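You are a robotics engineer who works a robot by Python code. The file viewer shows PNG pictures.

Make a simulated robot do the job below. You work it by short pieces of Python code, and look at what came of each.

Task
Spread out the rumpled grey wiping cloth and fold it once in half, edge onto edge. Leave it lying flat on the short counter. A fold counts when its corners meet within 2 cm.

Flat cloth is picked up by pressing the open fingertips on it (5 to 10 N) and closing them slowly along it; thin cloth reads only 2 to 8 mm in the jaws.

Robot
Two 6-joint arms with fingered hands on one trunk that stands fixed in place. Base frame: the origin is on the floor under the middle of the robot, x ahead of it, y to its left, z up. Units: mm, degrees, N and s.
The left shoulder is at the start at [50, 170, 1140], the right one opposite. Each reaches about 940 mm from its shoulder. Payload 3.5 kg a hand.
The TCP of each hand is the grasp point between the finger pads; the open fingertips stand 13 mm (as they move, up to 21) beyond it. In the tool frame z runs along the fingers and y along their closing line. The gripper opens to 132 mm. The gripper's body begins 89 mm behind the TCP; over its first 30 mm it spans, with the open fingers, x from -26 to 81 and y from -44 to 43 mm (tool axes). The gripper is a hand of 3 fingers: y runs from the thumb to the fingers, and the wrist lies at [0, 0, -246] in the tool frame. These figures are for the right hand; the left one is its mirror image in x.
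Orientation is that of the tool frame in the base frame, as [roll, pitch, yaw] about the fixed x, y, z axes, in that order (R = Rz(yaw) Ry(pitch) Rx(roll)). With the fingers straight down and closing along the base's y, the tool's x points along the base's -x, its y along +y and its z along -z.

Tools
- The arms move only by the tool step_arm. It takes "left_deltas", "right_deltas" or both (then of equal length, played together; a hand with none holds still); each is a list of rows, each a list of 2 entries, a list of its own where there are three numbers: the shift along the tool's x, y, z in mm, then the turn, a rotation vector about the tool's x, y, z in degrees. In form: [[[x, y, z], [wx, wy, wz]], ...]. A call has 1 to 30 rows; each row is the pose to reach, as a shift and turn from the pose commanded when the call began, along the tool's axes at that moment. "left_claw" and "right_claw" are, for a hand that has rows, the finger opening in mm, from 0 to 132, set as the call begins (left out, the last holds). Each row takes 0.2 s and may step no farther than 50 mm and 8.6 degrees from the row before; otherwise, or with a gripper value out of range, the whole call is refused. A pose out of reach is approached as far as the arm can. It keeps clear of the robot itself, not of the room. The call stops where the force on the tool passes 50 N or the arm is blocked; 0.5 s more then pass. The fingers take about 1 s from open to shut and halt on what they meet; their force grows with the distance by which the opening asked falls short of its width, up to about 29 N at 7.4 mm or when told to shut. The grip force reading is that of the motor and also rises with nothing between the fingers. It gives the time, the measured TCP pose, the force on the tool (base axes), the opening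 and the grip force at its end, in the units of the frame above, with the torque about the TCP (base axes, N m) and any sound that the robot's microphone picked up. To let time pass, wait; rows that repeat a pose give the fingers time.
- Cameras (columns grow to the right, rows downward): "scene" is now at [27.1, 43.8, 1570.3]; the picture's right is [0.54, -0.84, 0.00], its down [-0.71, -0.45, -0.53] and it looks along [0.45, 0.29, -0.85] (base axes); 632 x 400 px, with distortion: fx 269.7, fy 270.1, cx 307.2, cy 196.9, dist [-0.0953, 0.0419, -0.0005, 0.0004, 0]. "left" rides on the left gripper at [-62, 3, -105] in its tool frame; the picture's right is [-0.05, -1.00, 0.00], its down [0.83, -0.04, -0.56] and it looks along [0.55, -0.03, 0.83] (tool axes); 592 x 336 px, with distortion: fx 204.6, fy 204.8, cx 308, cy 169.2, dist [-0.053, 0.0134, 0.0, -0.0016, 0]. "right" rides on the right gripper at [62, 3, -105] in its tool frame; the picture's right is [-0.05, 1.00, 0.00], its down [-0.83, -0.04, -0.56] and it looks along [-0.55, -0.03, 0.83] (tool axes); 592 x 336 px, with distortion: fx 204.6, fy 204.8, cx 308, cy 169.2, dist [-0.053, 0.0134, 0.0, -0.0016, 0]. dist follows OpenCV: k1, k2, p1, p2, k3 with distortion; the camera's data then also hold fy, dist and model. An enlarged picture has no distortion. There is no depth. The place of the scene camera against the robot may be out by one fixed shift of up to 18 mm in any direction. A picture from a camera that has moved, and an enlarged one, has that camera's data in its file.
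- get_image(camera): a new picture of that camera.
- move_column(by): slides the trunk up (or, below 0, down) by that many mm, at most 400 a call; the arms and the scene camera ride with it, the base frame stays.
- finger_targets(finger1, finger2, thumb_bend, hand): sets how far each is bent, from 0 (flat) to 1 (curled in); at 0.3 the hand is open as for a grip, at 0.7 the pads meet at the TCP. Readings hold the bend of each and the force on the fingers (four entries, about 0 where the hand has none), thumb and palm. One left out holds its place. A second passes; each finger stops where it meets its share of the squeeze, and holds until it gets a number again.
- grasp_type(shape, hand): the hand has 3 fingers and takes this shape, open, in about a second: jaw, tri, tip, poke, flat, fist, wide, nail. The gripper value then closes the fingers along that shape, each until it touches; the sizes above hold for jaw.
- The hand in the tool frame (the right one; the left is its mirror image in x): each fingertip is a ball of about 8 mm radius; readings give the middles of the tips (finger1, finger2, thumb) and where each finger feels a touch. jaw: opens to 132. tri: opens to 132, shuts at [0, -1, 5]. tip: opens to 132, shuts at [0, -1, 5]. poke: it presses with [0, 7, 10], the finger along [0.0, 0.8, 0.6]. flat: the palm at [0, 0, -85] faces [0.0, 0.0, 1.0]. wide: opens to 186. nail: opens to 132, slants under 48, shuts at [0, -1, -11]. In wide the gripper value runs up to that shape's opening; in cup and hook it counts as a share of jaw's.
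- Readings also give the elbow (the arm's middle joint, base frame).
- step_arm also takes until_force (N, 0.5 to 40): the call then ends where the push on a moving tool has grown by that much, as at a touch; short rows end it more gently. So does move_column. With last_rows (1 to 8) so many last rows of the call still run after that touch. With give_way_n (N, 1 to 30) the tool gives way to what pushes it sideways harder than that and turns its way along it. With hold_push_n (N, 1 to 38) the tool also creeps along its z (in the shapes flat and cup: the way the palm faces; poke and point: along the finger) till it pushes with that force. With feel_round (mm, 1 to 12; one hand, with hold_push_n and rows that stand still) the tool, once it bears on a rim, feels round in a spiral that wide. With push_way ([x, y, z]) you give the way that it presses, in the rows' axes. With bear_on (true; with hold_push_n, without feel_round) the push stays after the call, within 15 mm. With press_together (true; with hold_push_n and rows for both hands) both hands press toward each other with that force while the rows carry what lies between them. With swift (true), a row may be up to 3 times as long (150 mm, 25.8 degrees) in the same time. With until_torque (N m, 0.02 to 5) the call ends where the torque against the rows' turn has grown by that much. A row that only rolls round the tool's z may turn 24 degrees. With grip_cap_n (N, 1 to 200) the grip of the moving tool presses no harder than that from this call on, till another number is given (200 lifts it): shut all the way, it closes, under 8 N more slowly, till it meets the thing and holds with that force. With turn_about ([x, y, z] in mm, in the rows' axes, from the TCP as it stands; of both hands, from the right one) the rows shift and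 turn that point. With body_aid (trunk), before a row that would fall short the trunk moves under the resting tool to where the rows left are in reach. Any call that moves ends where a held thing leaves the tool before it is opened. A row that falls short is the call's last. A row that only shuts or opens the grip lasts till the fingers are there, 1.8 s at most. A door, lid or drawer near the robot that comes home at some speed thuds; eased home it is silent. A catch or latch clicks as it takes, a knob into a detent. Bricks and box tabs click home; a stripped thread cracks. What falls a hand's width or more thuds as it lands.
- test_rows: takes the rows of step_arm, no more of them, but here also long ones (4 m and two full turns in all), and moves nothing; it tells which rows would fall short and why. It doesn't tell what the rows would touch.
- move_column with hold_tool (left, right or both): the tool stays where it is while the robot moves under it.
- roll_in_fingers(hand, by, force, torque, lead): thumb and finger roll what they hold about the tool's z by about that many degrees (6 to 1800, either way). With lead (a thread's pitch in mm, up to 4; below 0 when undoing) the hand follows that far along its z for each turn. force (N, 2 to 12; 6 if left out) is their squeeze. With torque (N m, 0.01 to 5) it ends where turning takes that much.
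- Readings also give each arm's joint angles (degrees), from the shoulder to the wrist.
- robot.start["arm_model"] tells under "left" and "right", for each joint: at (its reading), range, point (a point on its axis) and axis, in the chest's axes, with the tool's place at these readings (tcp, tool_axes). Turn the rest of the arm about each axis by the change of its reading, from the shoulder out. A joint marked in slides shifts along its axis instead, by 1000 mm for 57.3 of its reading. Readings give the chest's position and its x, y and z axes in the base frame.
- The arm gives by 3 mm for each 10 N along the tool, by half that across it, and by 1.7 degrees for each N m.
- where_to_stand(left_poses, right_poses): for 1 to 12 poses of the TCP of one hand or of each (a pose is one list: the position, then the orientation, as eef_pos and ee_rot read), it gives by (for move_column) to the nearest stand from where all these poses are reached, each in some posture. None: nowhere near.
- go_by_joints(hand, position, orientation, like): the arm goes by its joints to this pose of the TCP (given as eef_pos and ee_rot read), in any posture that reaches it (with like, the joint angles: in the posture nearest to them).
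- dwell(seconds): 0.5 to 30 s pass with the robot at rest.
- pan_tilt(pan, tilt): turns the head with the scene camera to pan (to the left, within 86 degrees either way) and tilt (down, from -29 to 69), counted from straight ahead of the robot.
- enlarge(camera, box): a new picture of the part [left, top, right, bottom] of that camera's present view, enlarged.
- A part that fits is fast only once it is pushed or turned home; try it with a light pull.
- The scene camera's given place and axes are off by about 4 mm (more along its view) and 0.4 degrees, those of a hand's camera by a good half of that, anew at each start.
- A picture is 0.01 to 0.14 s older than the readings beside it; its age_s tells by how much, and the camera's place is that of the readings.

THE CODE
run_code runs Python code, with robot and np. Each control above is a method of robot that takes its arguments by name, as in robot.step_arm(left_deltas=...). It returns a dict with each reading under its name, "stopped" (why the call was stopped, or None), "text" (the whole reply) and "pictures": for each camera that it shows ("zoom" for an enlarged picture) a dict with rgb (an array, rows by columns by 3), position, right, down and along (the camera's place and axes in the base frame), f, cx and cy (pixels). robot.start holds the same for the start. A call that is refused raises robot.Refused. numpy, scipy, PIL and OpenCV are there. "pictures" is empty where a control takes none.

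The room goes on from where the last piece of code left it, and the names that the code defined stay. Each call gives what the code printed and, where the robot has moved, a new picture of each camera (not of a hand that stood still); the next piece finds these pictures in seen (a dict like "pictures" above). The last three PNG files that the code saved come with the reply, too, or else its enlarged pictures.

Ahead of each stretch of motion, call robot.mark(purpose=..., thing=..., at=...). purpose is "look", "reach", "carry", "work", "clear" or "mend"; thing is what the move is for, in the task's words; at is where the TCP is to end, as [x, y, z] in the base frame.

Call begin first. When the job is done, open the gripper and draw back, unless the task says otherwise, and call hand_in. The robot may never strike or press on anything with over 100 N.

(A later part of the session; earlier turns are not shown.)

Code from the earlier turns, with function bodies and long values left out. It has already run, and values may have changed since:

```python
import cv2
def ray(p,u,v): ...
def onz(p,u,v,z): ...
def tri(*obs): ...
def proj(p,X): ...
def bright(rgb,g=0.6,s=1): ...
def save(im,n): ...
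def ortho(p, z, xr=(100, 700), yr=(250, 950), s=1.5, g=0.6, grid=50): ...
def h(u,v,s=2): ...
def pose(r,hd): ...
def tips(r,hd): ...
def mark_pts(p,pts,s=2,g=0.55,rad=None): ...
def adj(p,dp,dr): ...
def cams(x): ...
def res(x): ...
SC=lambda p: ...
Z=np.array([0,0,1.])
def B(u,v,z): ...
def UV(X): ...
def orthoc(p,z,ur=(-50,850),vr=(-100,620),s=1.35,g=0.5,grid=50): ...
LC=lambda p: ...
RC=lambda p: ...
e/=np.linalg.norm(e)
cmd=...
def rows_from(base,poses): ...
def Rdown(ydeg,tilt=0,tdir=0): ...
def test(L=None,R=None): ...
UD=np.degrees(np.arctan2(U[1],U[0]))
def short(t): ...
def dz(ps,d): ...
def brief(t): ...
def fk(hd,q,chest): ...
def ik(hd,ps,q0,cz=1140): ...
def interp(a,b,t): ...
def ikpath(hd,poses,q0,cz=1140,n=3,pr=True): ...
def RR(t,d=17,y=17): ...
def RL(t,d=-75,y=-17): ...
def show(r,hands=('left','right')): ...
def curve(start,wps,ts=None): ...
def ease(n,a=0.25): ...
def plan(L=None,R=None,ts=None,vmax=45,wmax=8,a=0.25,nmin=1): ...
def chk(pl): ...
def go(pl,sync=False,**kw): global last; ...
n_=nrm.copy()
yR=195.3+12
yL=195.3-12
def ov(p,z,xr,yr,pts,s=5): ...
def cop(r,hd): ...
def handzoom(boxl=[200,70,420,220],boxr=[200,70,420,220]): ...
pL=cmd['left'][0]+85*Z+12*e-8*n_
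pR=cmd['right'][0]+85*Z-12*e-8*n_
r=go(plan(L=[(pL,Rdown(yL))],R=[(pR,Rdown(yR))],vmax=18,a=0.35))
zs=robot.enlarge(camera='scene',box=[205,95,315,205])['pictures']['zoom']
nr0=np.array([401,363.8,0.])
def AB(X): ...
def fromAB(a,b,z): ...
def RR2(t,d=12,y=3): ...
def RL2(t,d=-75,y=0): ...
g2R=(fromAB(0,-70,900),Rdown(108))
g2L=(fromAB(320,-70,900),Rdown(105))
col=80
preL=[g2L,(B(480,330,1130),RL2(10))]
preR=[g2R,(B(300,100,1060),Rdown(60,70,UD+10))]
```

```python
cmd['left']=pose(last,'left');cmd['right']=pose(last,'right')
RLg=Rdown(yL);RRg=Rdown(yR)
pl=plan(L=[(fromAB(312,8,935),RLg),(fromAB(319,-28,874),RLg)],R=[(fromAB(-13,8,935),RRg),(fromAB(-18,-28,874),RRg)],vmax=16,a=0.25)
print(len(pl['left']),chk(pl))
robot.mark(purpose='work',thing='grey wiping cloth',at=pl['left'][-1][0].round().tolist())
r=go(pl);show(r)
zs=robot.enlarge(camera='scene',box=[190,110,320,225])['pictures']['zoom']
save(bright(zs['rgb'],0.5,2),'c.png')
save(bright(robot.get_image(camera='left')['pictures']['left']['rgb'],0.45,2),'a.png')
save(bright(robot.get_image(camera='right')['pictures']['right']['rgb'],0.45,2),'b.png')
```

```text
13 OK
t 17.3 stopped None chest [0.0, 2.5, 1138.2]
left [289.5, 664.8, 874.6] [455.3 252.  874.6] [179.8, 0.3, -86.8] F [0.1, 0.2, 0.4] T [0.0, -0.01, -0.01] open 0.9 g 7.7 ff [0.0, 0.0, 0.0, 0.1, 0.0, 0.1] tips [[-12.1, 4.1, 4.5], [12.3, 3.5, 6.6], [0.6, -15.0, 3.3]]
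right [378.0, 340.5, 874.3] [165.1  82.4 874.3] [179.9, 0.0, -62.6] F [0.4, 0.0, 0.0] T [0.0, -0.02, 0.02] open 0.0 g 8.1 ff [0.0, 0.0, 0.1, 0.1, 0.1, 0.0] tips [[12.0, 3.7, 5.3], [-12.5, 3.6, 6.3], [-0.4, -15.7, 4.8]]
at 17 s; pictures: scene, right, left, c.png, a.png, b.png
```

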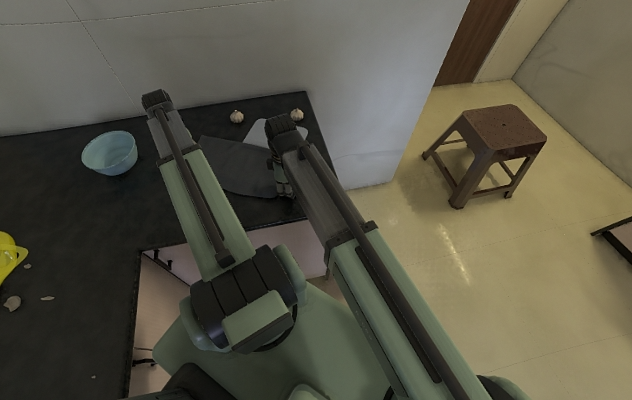

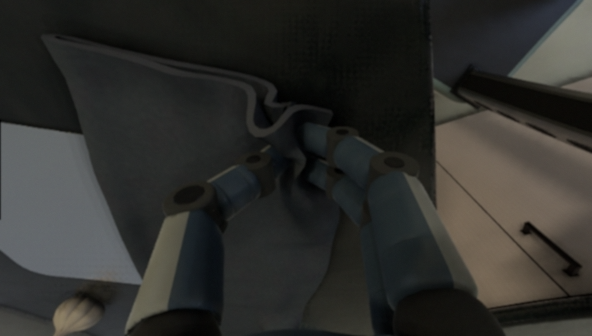

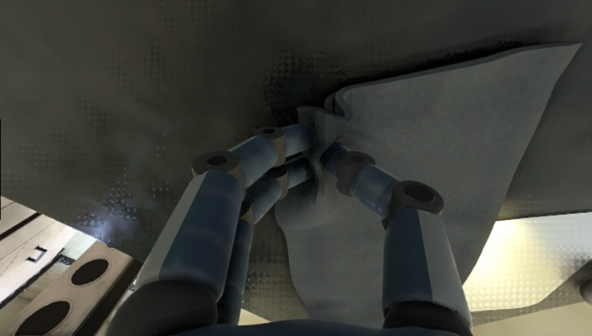

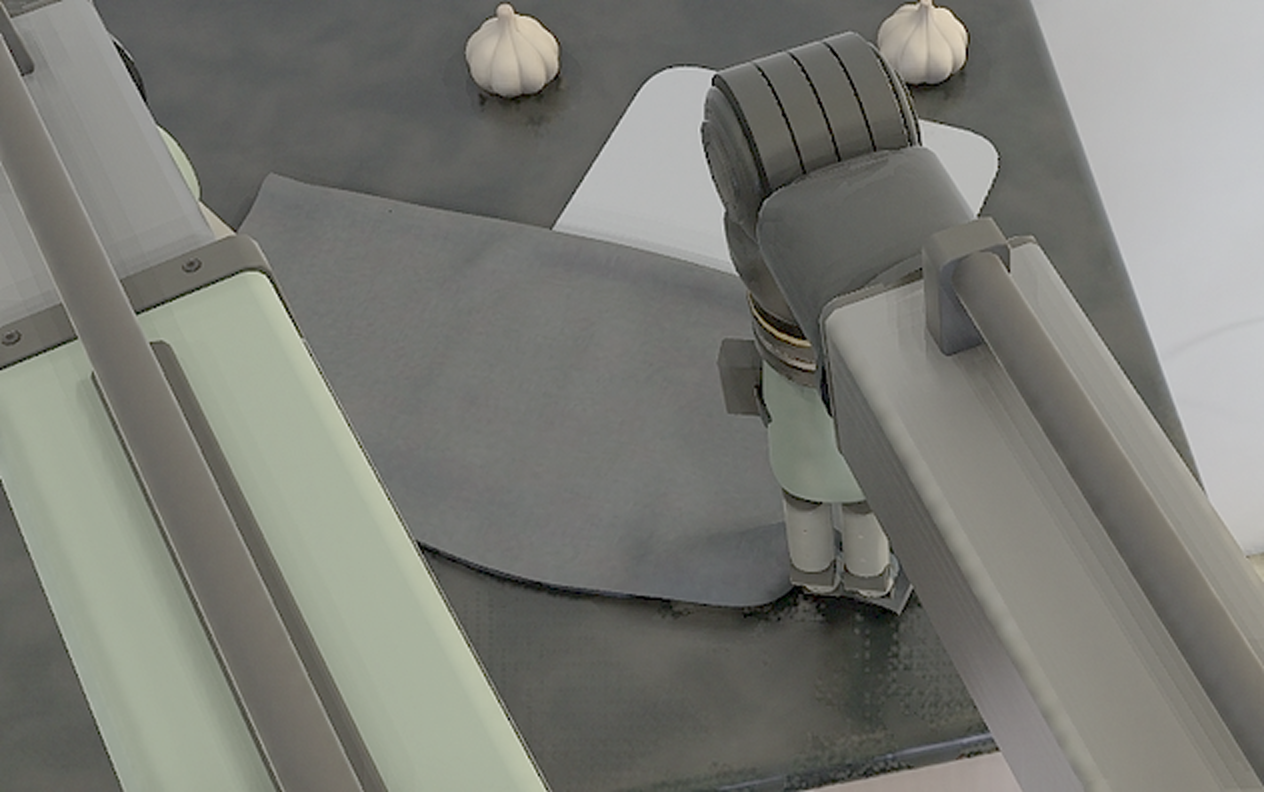

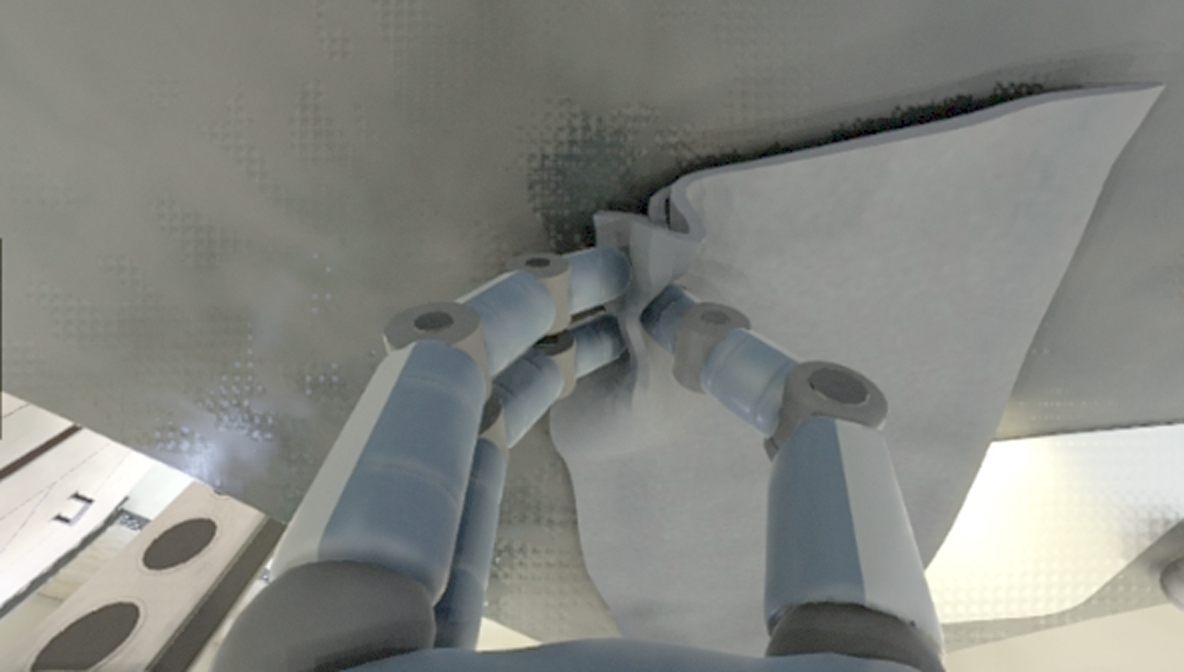

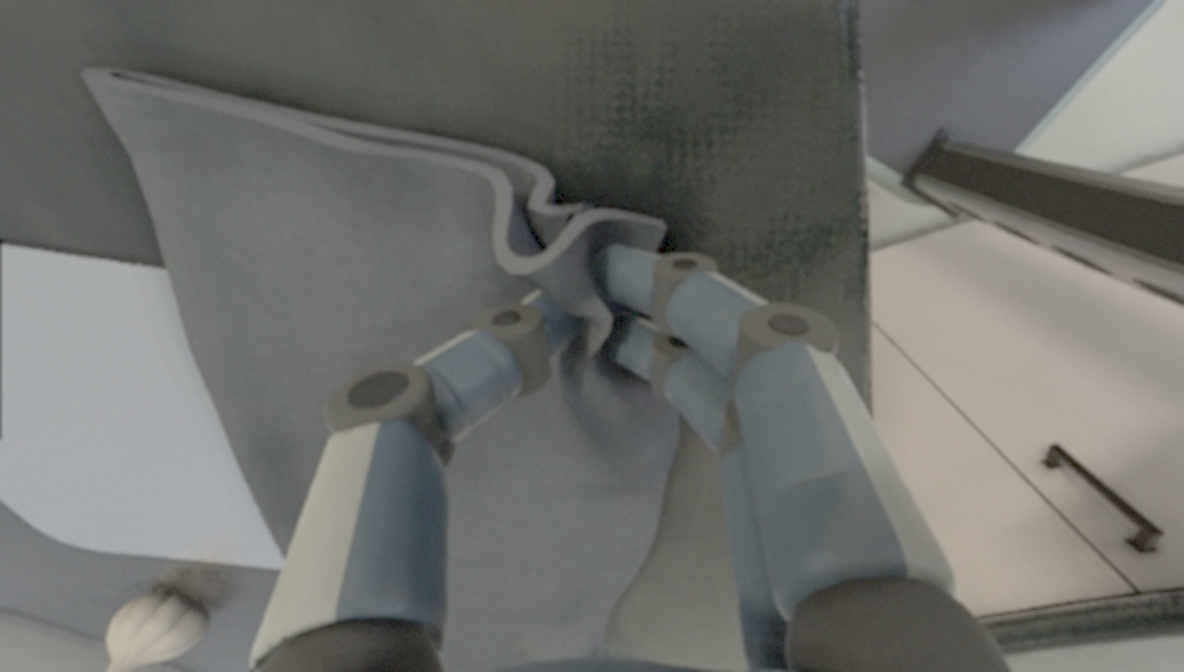

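```python
def join(*pls):
    return {hd:sum([p[hd] for p in pls],[]) for hd in pls[0]}
def still(n,hands=('left','right')): return {hd:[cmd[hd]]*n for hd in hands}
pl=plan(L=[(cmd['left'][0]+28*Z,Rdown(yL-5)),(fromAB(307,-62,925),Rdown(105))],R=[(cmd['right'][0]+28*Z,Rdown(yR-5)),(fromAB(-7,-62,925),Rdown(108))],ts=[0,0.22,1],a=0.15)
pl=join(still(2),pl);print(len(pl['left']),chk(pl))
robot.mark(purpose='mend',thing='grey wiping cloth',at=pl['left'][-1][0].round().tolist())
r=go(pl,left_claw=48,right_claw=48,grip_cap_n=200);show(r)
def views(box=[190,110,320,225],g=0.45):
    global zs,VL,VR
    zs=robot.enlarge(camera='scene',box=box)['pictures']['zoom']
    VL=robot.get_image(camera='left')['pictures']['left'];VR=robot.get_image(camera='right')['pictures']['right']
    save(bright(VL['rgb'],g,2),'a.png');save(bright(VR['rgb'],g,2),'b.png');save(bright(zs['rgb'],0.5,2),'c.png')
views()
```

```text
28 OK
!! deviation left [-1.5  1.7  2.1] 0.4
!! deviation right [-3.1  0.9 -0.2] 0.2
t 23.9 stopped None chest [-0.1, 2.5, 1138.2]
left [258.8, 645.3, 927.1] [463.6 216.6 927.1] [-179.7, 0.0, -164.8] F [-0.7, 0.4, 0.8] T [0.03, 0.02, 0.02] open 48.0 g 0.1 ff [0.0, 0.0, 0.0, 0.0, 0.0, 0.0] tips [[-12.1, 32.1, 5.7], [11.8, 32.0, 5.1], [-0.3, -32.9, 3.6]]
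right [339.9, 341.6, 924.8] [193.1  56.5 924.8] [-179.9, 0.0, -161.8] F [0.5, 0.7, -0.7] T [0.01, -0.01, 0.0] open 48.3 g 0.0 ff [0.0, 0.0, 0.0, 0.1, 0.0, 0.1] tips [[12.0, 32.2, 5.2], [-12.7, 31.7, 5.0], [0.6, -32.9, 4.0]]
at 24 s; pictures: scene, right, left, a.png, b.png, c.png
```

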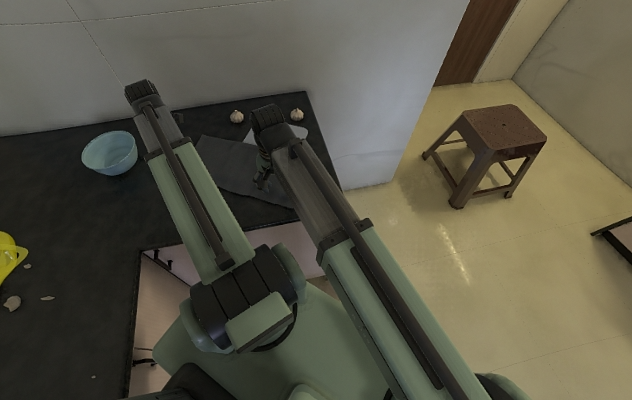

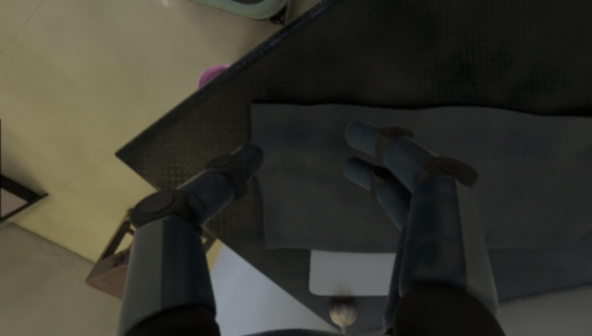

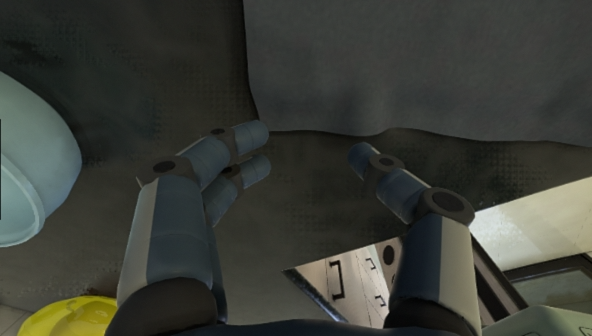

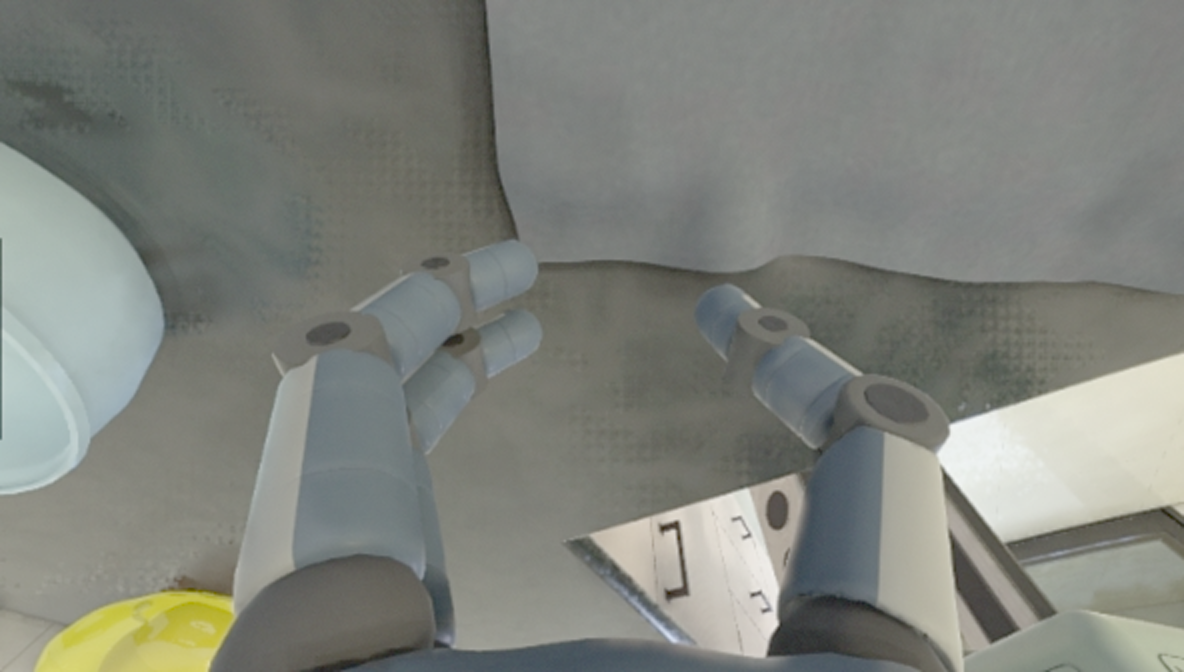

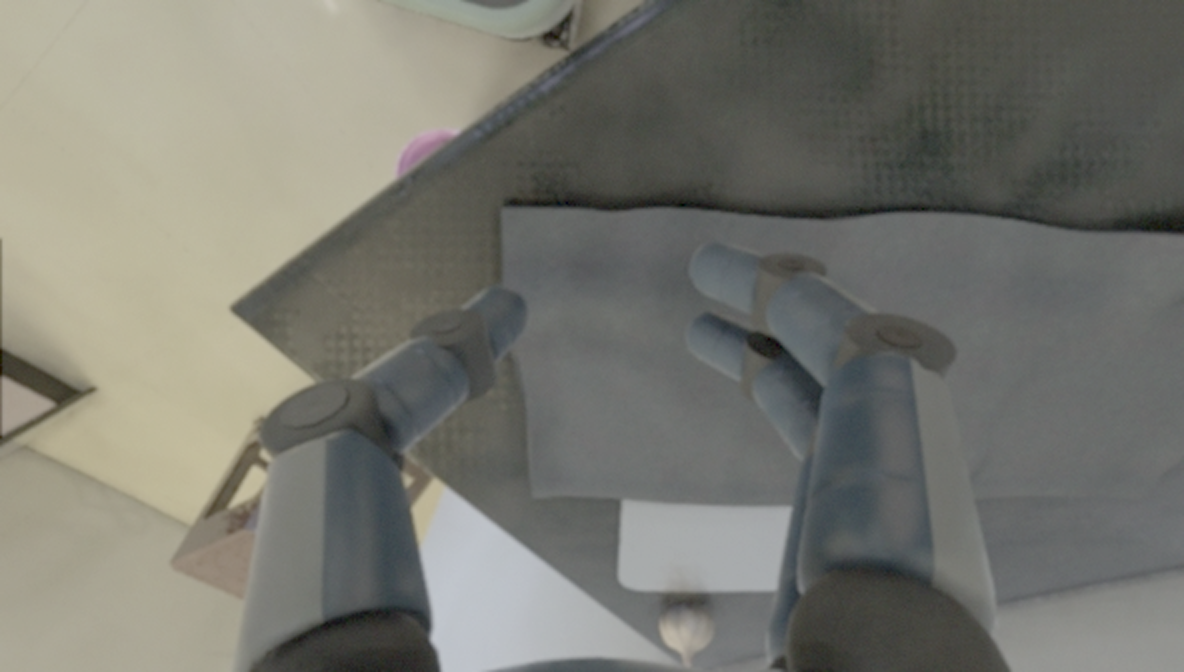

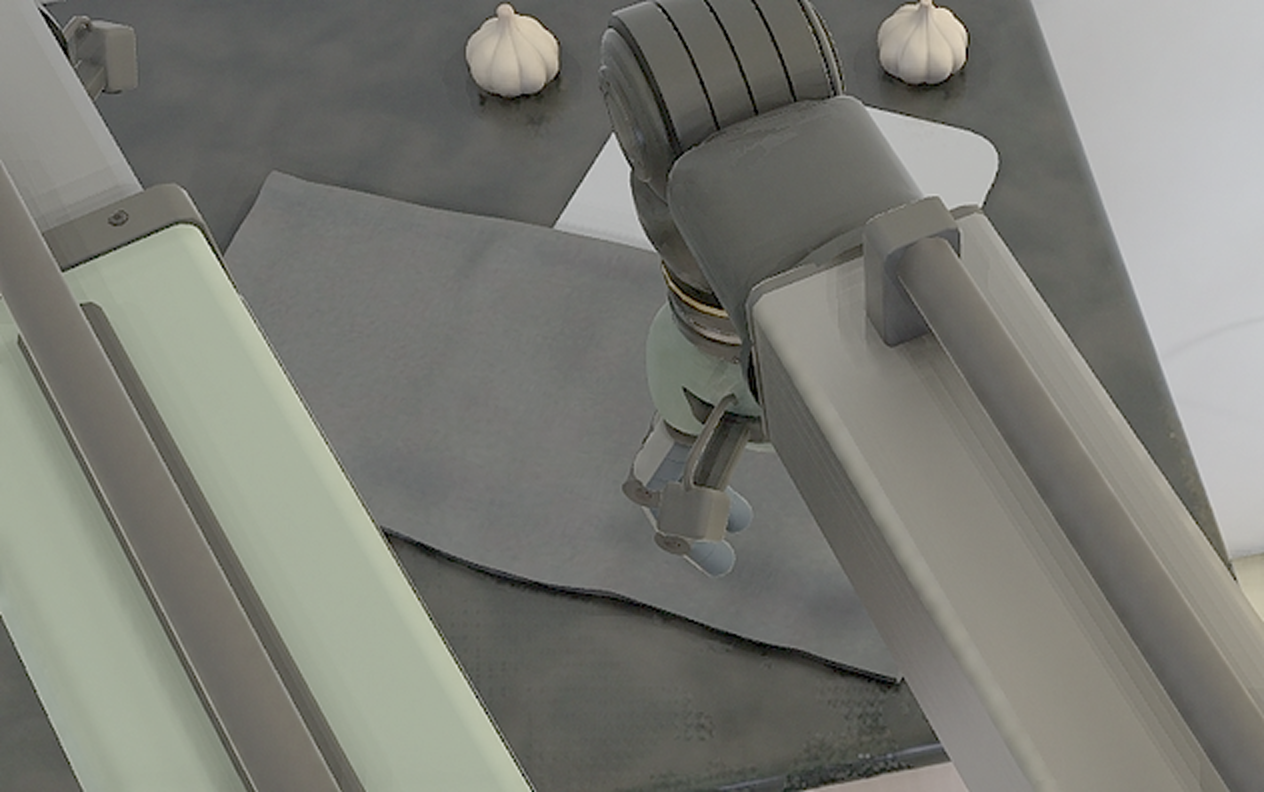

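```python
def orthoab(p,z,ar,br,s=4,g=0.45,grid=20,pts=(),stretch=False):
    H=int((br[1]-br[0])*s);W=int((ar[1]-ar[0])*s)
    BB,AA=np.meshgrid(br[1]-np.arange(H)/s,ar[1]-np.arange(W)/s,indexing='ij')
    uv,d=proj(p,nr0+AA.reshape(-1,1)*e+BB.reshape(-1,1)*n_+z*Z);uv[d<1]=-100
    im=cv2.remap(bright(p['rgb'],g),uv[:,0].reshape(H,W).astype(np.float32),uv[:,1].reshape(H,W).astype(np.float32),cv2.INTER_CUBIC)
    if stretch:
        m=np.percentile(im[im>0],65);im=np.clip((im.astype(float)-m)*4+150,0,255).astype(np.uint8)
    ov=im.copy()
    for x in range(int(np.ceil(br[0]/grid))*grid,br[1]+1,grid):
        r_=int(round((br[1]-x)*s));cv2.line(ov,(0,r_),(W,r_),(255,255,0),1)
        for q in(im,ov):cv2.putText(q,str(x),(2,r_-2),0,0.4,(255,255,0),1)
    for y in range(int(np.ceil(ar[0]/grid))*grid,ar[1]+1,grid):
        c=int(round((ar[1]-y)*s));cv2.line(ov,(c,0),(c,H),(255,255,0),1)
        for q in(im,ov):cv2.putText(q,str(y),(c+2,12),0,0.4,(255,255,0),1)
    im=cv2.addWeighted(im,0.85,ov,0.15,0)
    for X in pts:
        a,b,_=AB(X);cv2.circle(im,(int((ar[1]-a)*s),int((br[1]-b)*s)),int(3*s),(255,0,0),1)
    return im
zL=robot.enlarge(camera='left',box=[210,20,450,156])['pictures']['zoom'];zR=robot.enlarge(camera='right',box=[210,80,450,216])['pictures']['zoom']
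save(orthoab(zL,853,(190,380),(-110,20),s=6,pts=tips(last,'left'),stretch=True),'a.png')
save(orthoab(zR,853,(-80,110),(-110,20),s=6,pts=tips(last,'right'),stretch=True),'b.png')
print(tri((SC(zs),*h(897,680)),(VR,*h(503,207))))
```

```text
(array([340.1, 292.6, 857.5]), [0.6, 0.6])
at 24 s; pictures: a.png, b.png
```

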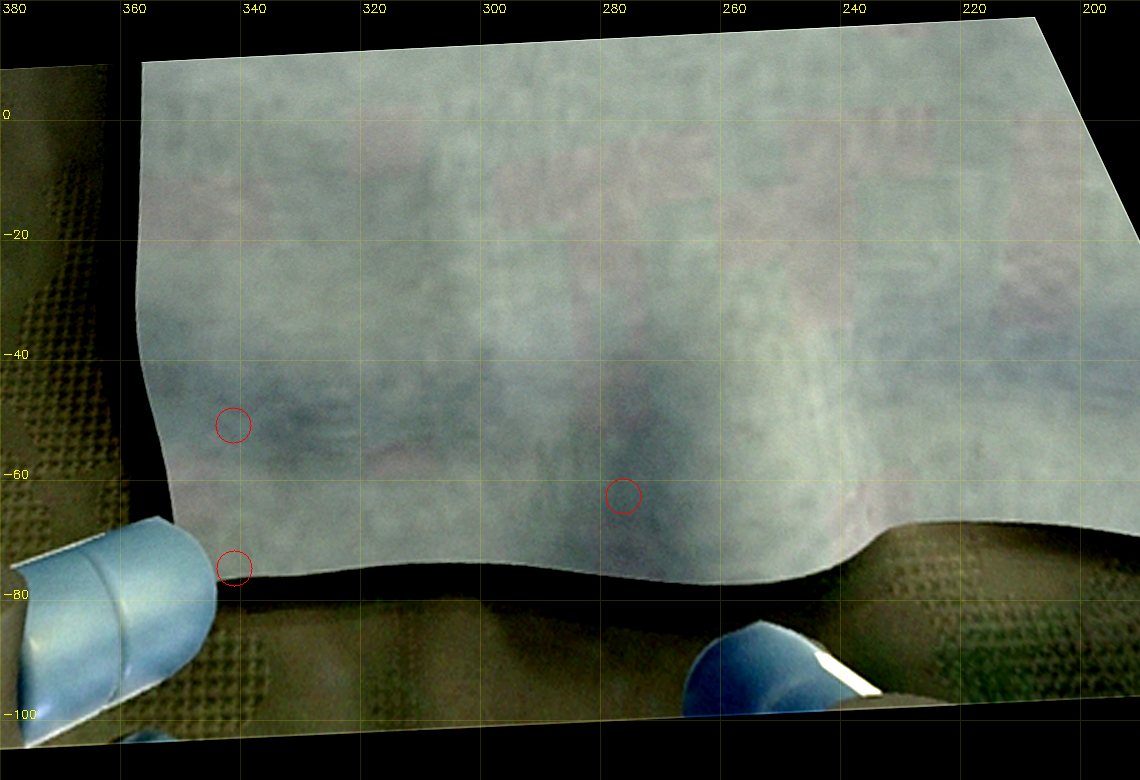

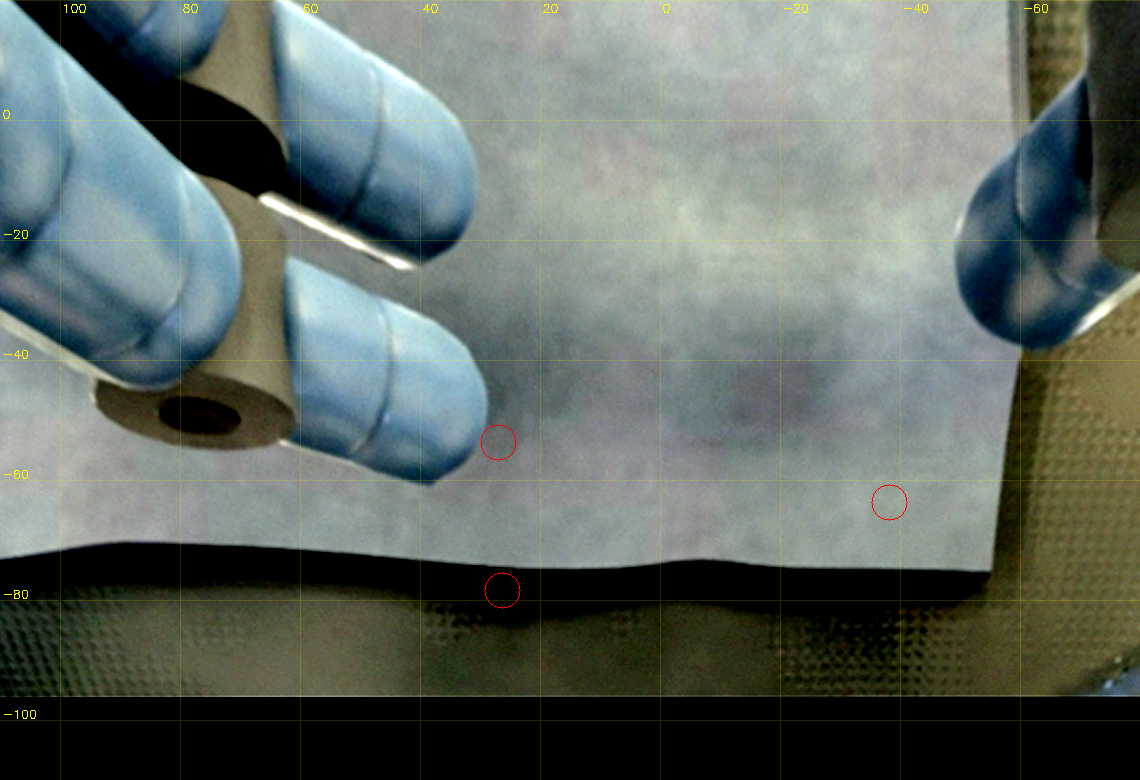

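```python
cmd['left']=pose(last,'left');cmd['right']=pose(last,'right')
gL3=(fromAB(310,-63.5,873),Rdown(105,1,105));gR3=(fromAB(-14.5,-63.5,873),Rdown(106.5,1,106.5))
robot.mark(purpose='reach',thing='grey wiping cloth',at=(gL3[0]-7*Z).round().tolist())
r=go(plan(L=[gL3],R=[gR3],vmax=20));show(r);print(AB(r['left_eef_pos']),AB(r['right_eef_pos']))
r=go(still(7),sync=True,hold_push_n=7);show(r);print(cop(r,'left'),cop(r,'right'),AB(r['left_eef_pos']),AB(r['right_eef_pos']))
hz=handzoom()
```

```text
t 25.2 stopped None chest [-0.1, 2.5, 1138.2]
left [258.8, 645.8, 872.2] [463.9 217.  872.2] [179.0, -0.1, -164.9] F [-1.2, -0.3, -0.6] T [0.03, -0.02, -0.03] open 48.0 g 0.1 ff [0.1, 0.0, 0.1, 0.1, 0.0, 0.0] tips [[-12.1, 32.1, 5.7], [11.8, 32.0, 5.1], [-0.3, -32.9, 3.6]]
right [343.1, 333.9, 874.3] [185.4  53.3 874.3] [179.1, -0.2, -163.6] F [0.9, -0.1, -0.1] T [0.0, 0.02, 0.02] open 48.3 g 0.0 ff [0.0, 0.1, 0.0, 0.0, 0.0, 0.0] tips [[12.0, 32.2, 5.2], [-12.7, 31.7, 5.0], [0.6, -32.9, 4.0]]
[309.5 -62.9 872.2] [-13.6 -63.7 874.3]
t 27.0 stopped None chest [-0.4, 0.0, 1139.3]
left [258.4, 645.3, 865.5] [463.9 216.3 865.5] [179.0, 0.0, -164.9] F [-0.4, 0.0, 7.1] T [-0.04, -0.03, 0.02] open 48.5 g 0.0 ff [0.0, 0.1, 0.0, 0.1, 0.1, 0.0] tips [[-12.1, 32.1, 5.7], [11.8, 32.0, 5.1], [-0.3, -32.9, 3.6]]
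right [342.5, 333.5, 866.4] [185.5  52.5 866.4] [179.1, -0.1, -163.6] F [-1.1, 0.4, 8.0] T [-0.14, -0.06, -0.01] open 47.5 g 0.0 ff [0.1, 0.0, 0.0, 0.0, 0.0, 0.0] tips [[12.0, 32.2, 5.2], [-12.7, 31.7, 5.0], [0.6, -32.9, 4.0]]
[-3. -7. -0.] [ -2. -19.  -0.] [309.1 -63.4 865.5] [-13.8 -64.4 866.4]
at 27 s; pictures: scene, right, left, a.png, b.png
```

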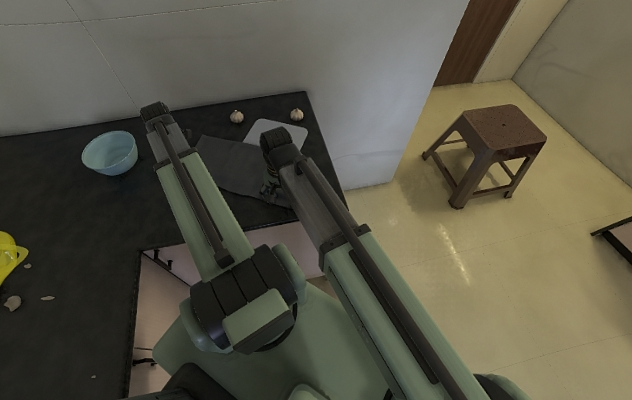

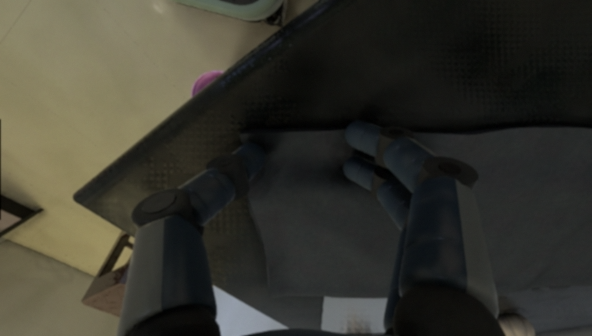

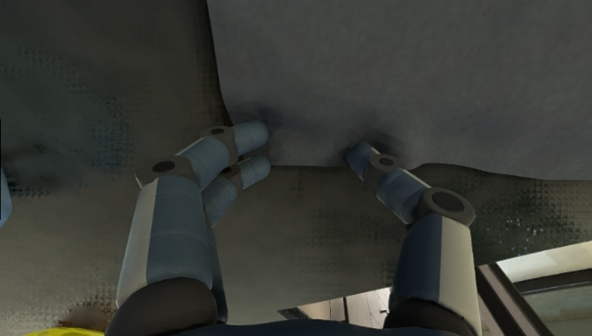

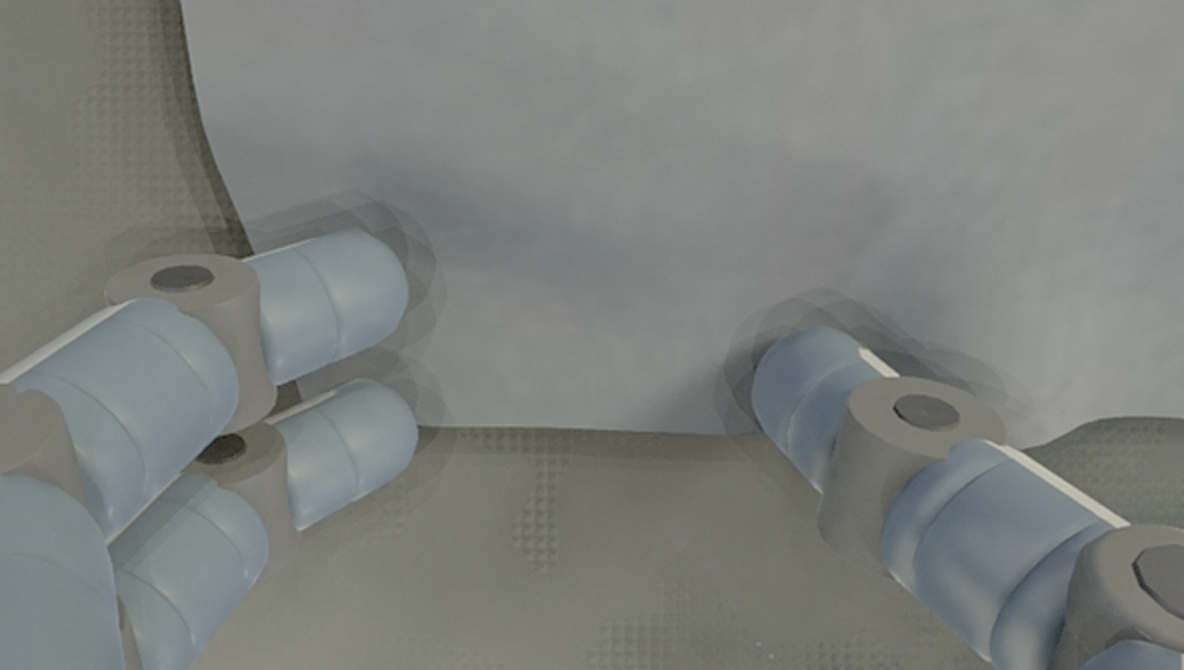

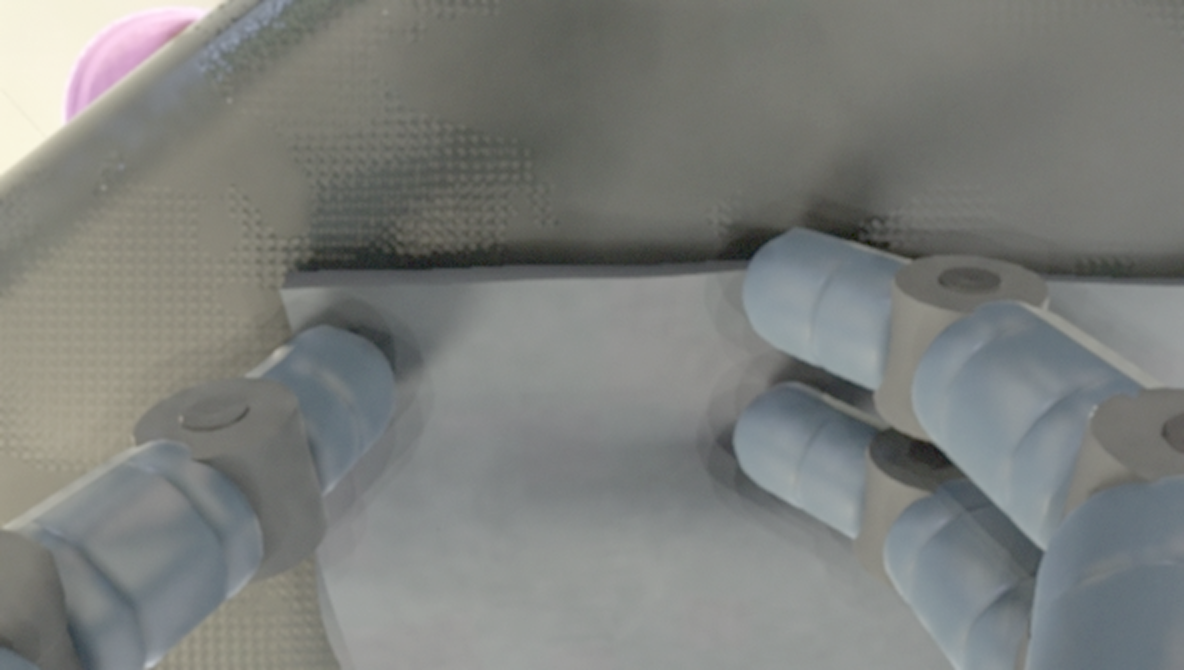

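```python
robot.mark(purpose='reach',thing='grey wiping cloth',at=cmd['left'][0].round().tolist())
tr=(cmd['right'][0],Rdown(106.5,0.1,106.5))
r=go({'left':[cmd['left']]*8,'right':[tr]*8},sync=True,hold_push_n=7,grip_cap_n=7.5,left_claw=0,right_claw=0);show(r)
hz=handzoom()
```

```text
t 29.2 stopped None chest [-0.4, 0.1, 1139.3]
left [258.0, 645.1, 865.9] [464.  215.9 865.9] [179.2, 0.0, -164.9] F [0.9, -0.6, 5.1] T [-0.07, -0.08, 0.0] open 15.2 g 0.1 ff [0.0, 0.0, 0.0, 0.0, 0.1, 0.0] tips [[-12.2, 6.0, 6.0], [12.7, 8.3, 5.3], [0.3, -25.8, 5.2]]
right [342.2, 333.9, 865.6] [186.   52.6 865.6] [179.6, 0.1, -163.3] F [-1.0, 2.1, 7.8] T [0.04, 0.01, -0.04] open 3.2 g 2.5 ff [0.1, 0.1, 0.0, 0.0, 0.1, 0.0] tips [[12.3, 14.1, 5.5], [-12.0, 19.8, 5.2], [-0.8, -6.1, 4.5]]
at 30 s; pictures: scene, right, left, a.png, b.png
```

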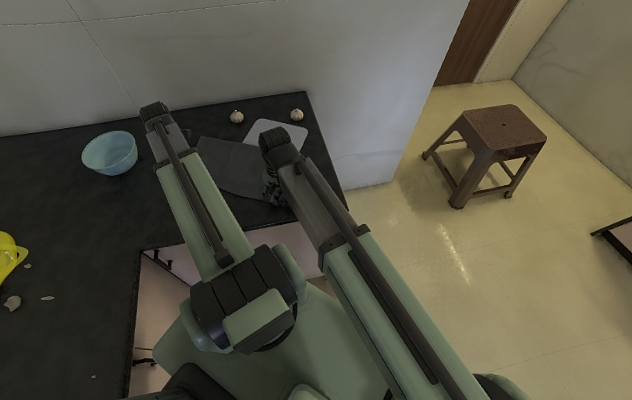

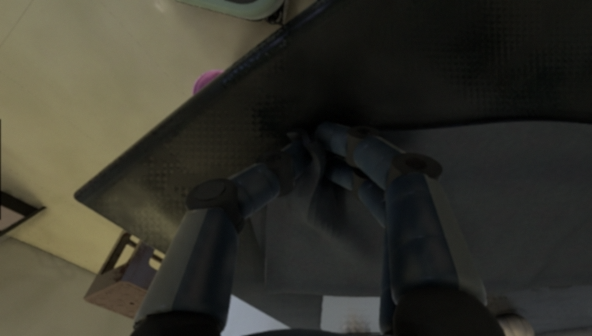

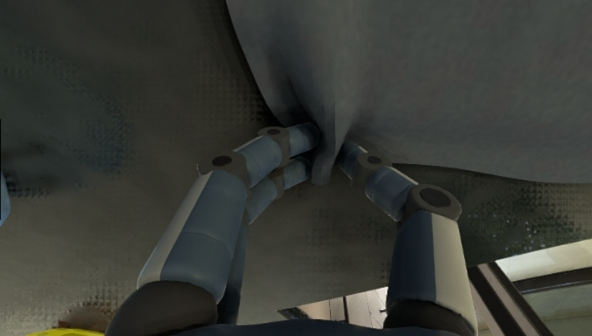

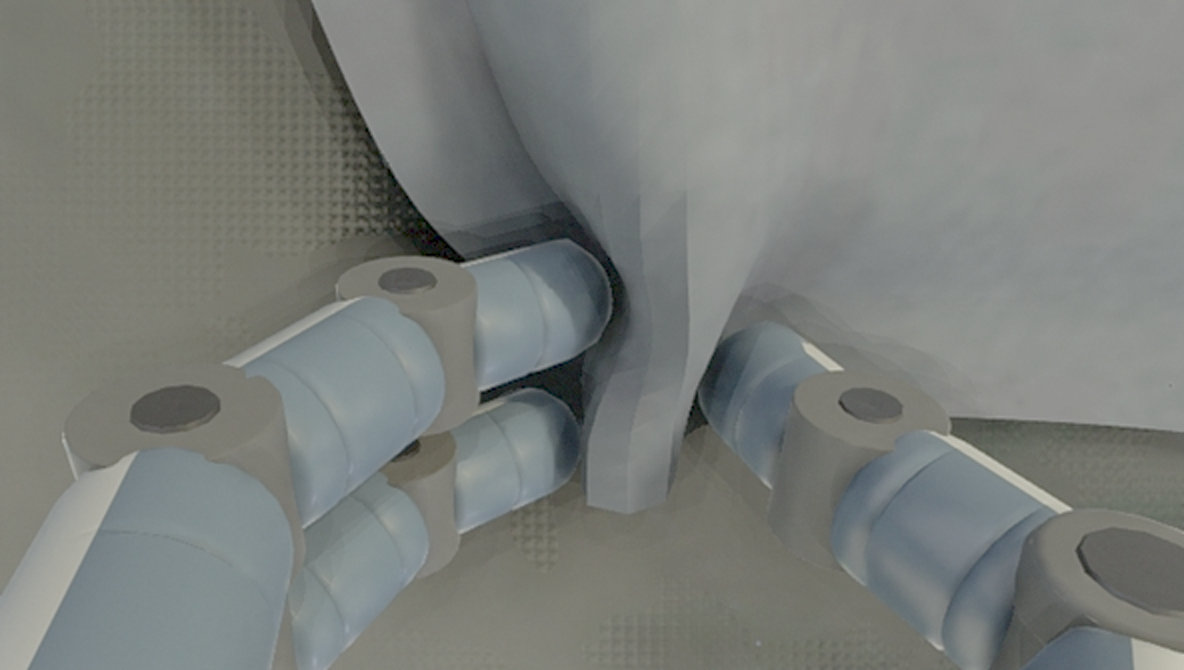

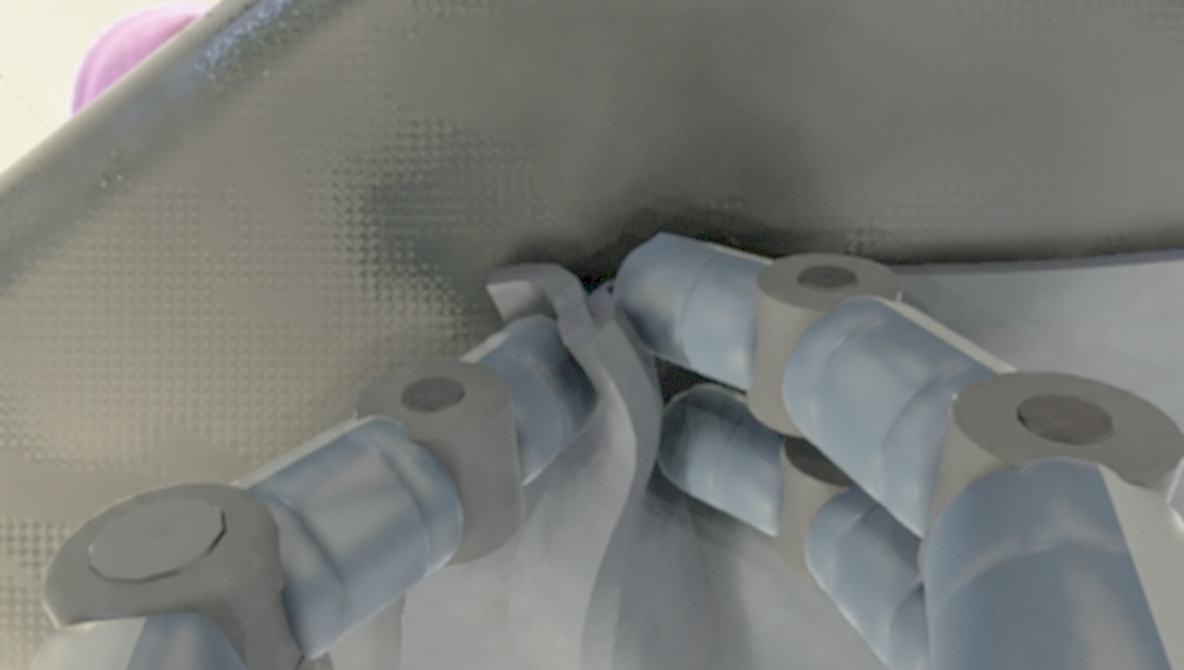

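```python
robot.mark(purpose='reach',thing='grey wiping cloth',at=cmd['left'][0].round().tolist())
r=go(still(3),sync=True,grip_cap_n=20,left_claw=0,right_claw=0);show(r)
if r['left_opening']<9 and r['right_opening']<9:
    pL=fromAB(305,-58,950);pR=fromAB(-8,-58,950)
    robot.mark(purpose='work',thing='grey wiping cloth',at=pL.round().tolist())
    r=go(plan(L=[(pL,Rdown(105))],R=[(pR,Rdown(106,8,195))],vmax=20,a=0.35));show(r)
views([180,95,330,225])
```

```text
t 30.4 stopped None chest [-0.2, 0.2, 1139.2]
left [258.6, 643.8, 866.4] [462.7 215.4 866.4] [179.3, -0.1, -164.9] F [0.9, -3.1, 3.1] T [-0.13, -0.02, 0.02] open 7.8 g 20.1 ff [0.1, 0.1, 0.0, 0.0, 0.1, 0.1] tips [[-12.2, -4.2, 1.9], [12.1, -3.2, 2.0], [-0.3, -21.5, 2.3]]
right [342.5, 334.3, 866.6] [186.1  53.1 866.6] [179.5, 0.0, -163.3] F [-0.6, 5.2, 4.7] T [0.17, 0.09, -0.03] open 2.2 g 20.1 ff [0.0, 0.1, 0.1, 0.1, 0.0, 0.0] tips [[12.1, 13.1, 5.0], [-11.7, 14.5, 4.3], [0.5, -2.8, 2.5]]
!! deviation left [ 1.2  1.2 -3.2] 0.9
!! deviation right [ 2.4 -1.4 -1.2] 0.3
t 32.3 stopped None chest [-0.4, 0.8, 1139.6]
left [265.9, 643.9, 946.8] [457.5 220.6 946.8] [179.2, -0.1, -165.3] F [-0.1, -0.8, 0.2] T [0.01, -0.01, -0.01] open 7.0 g 19.7 ff [0.0, 0.1, 0.0, 0.0, 0.0, 0.0] tips [[-12.2, -4.2, 1.9], [12.1, -3.2, 2.0], [0.5, -19.9, 2.3]]
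right [349.6, 339.4, 948.8] [184.6  61.7 948.8] [-180.0, -8.2, -164.2] F [-0.9, 0.5, 0.5] T [-0.02, 0.01, 0.0] open 2.0 g 19.9 ff [0.0, 0.1, 0.1, 0.0, 0.0, 0.0] tips [[12.1, 11.7, 6.1], [-11.3, 15.3, 3.7], [0.5, -2.8, 2.5]]
at 32 s; pictures: scene, right, left, a.png, b.png, c.png
```

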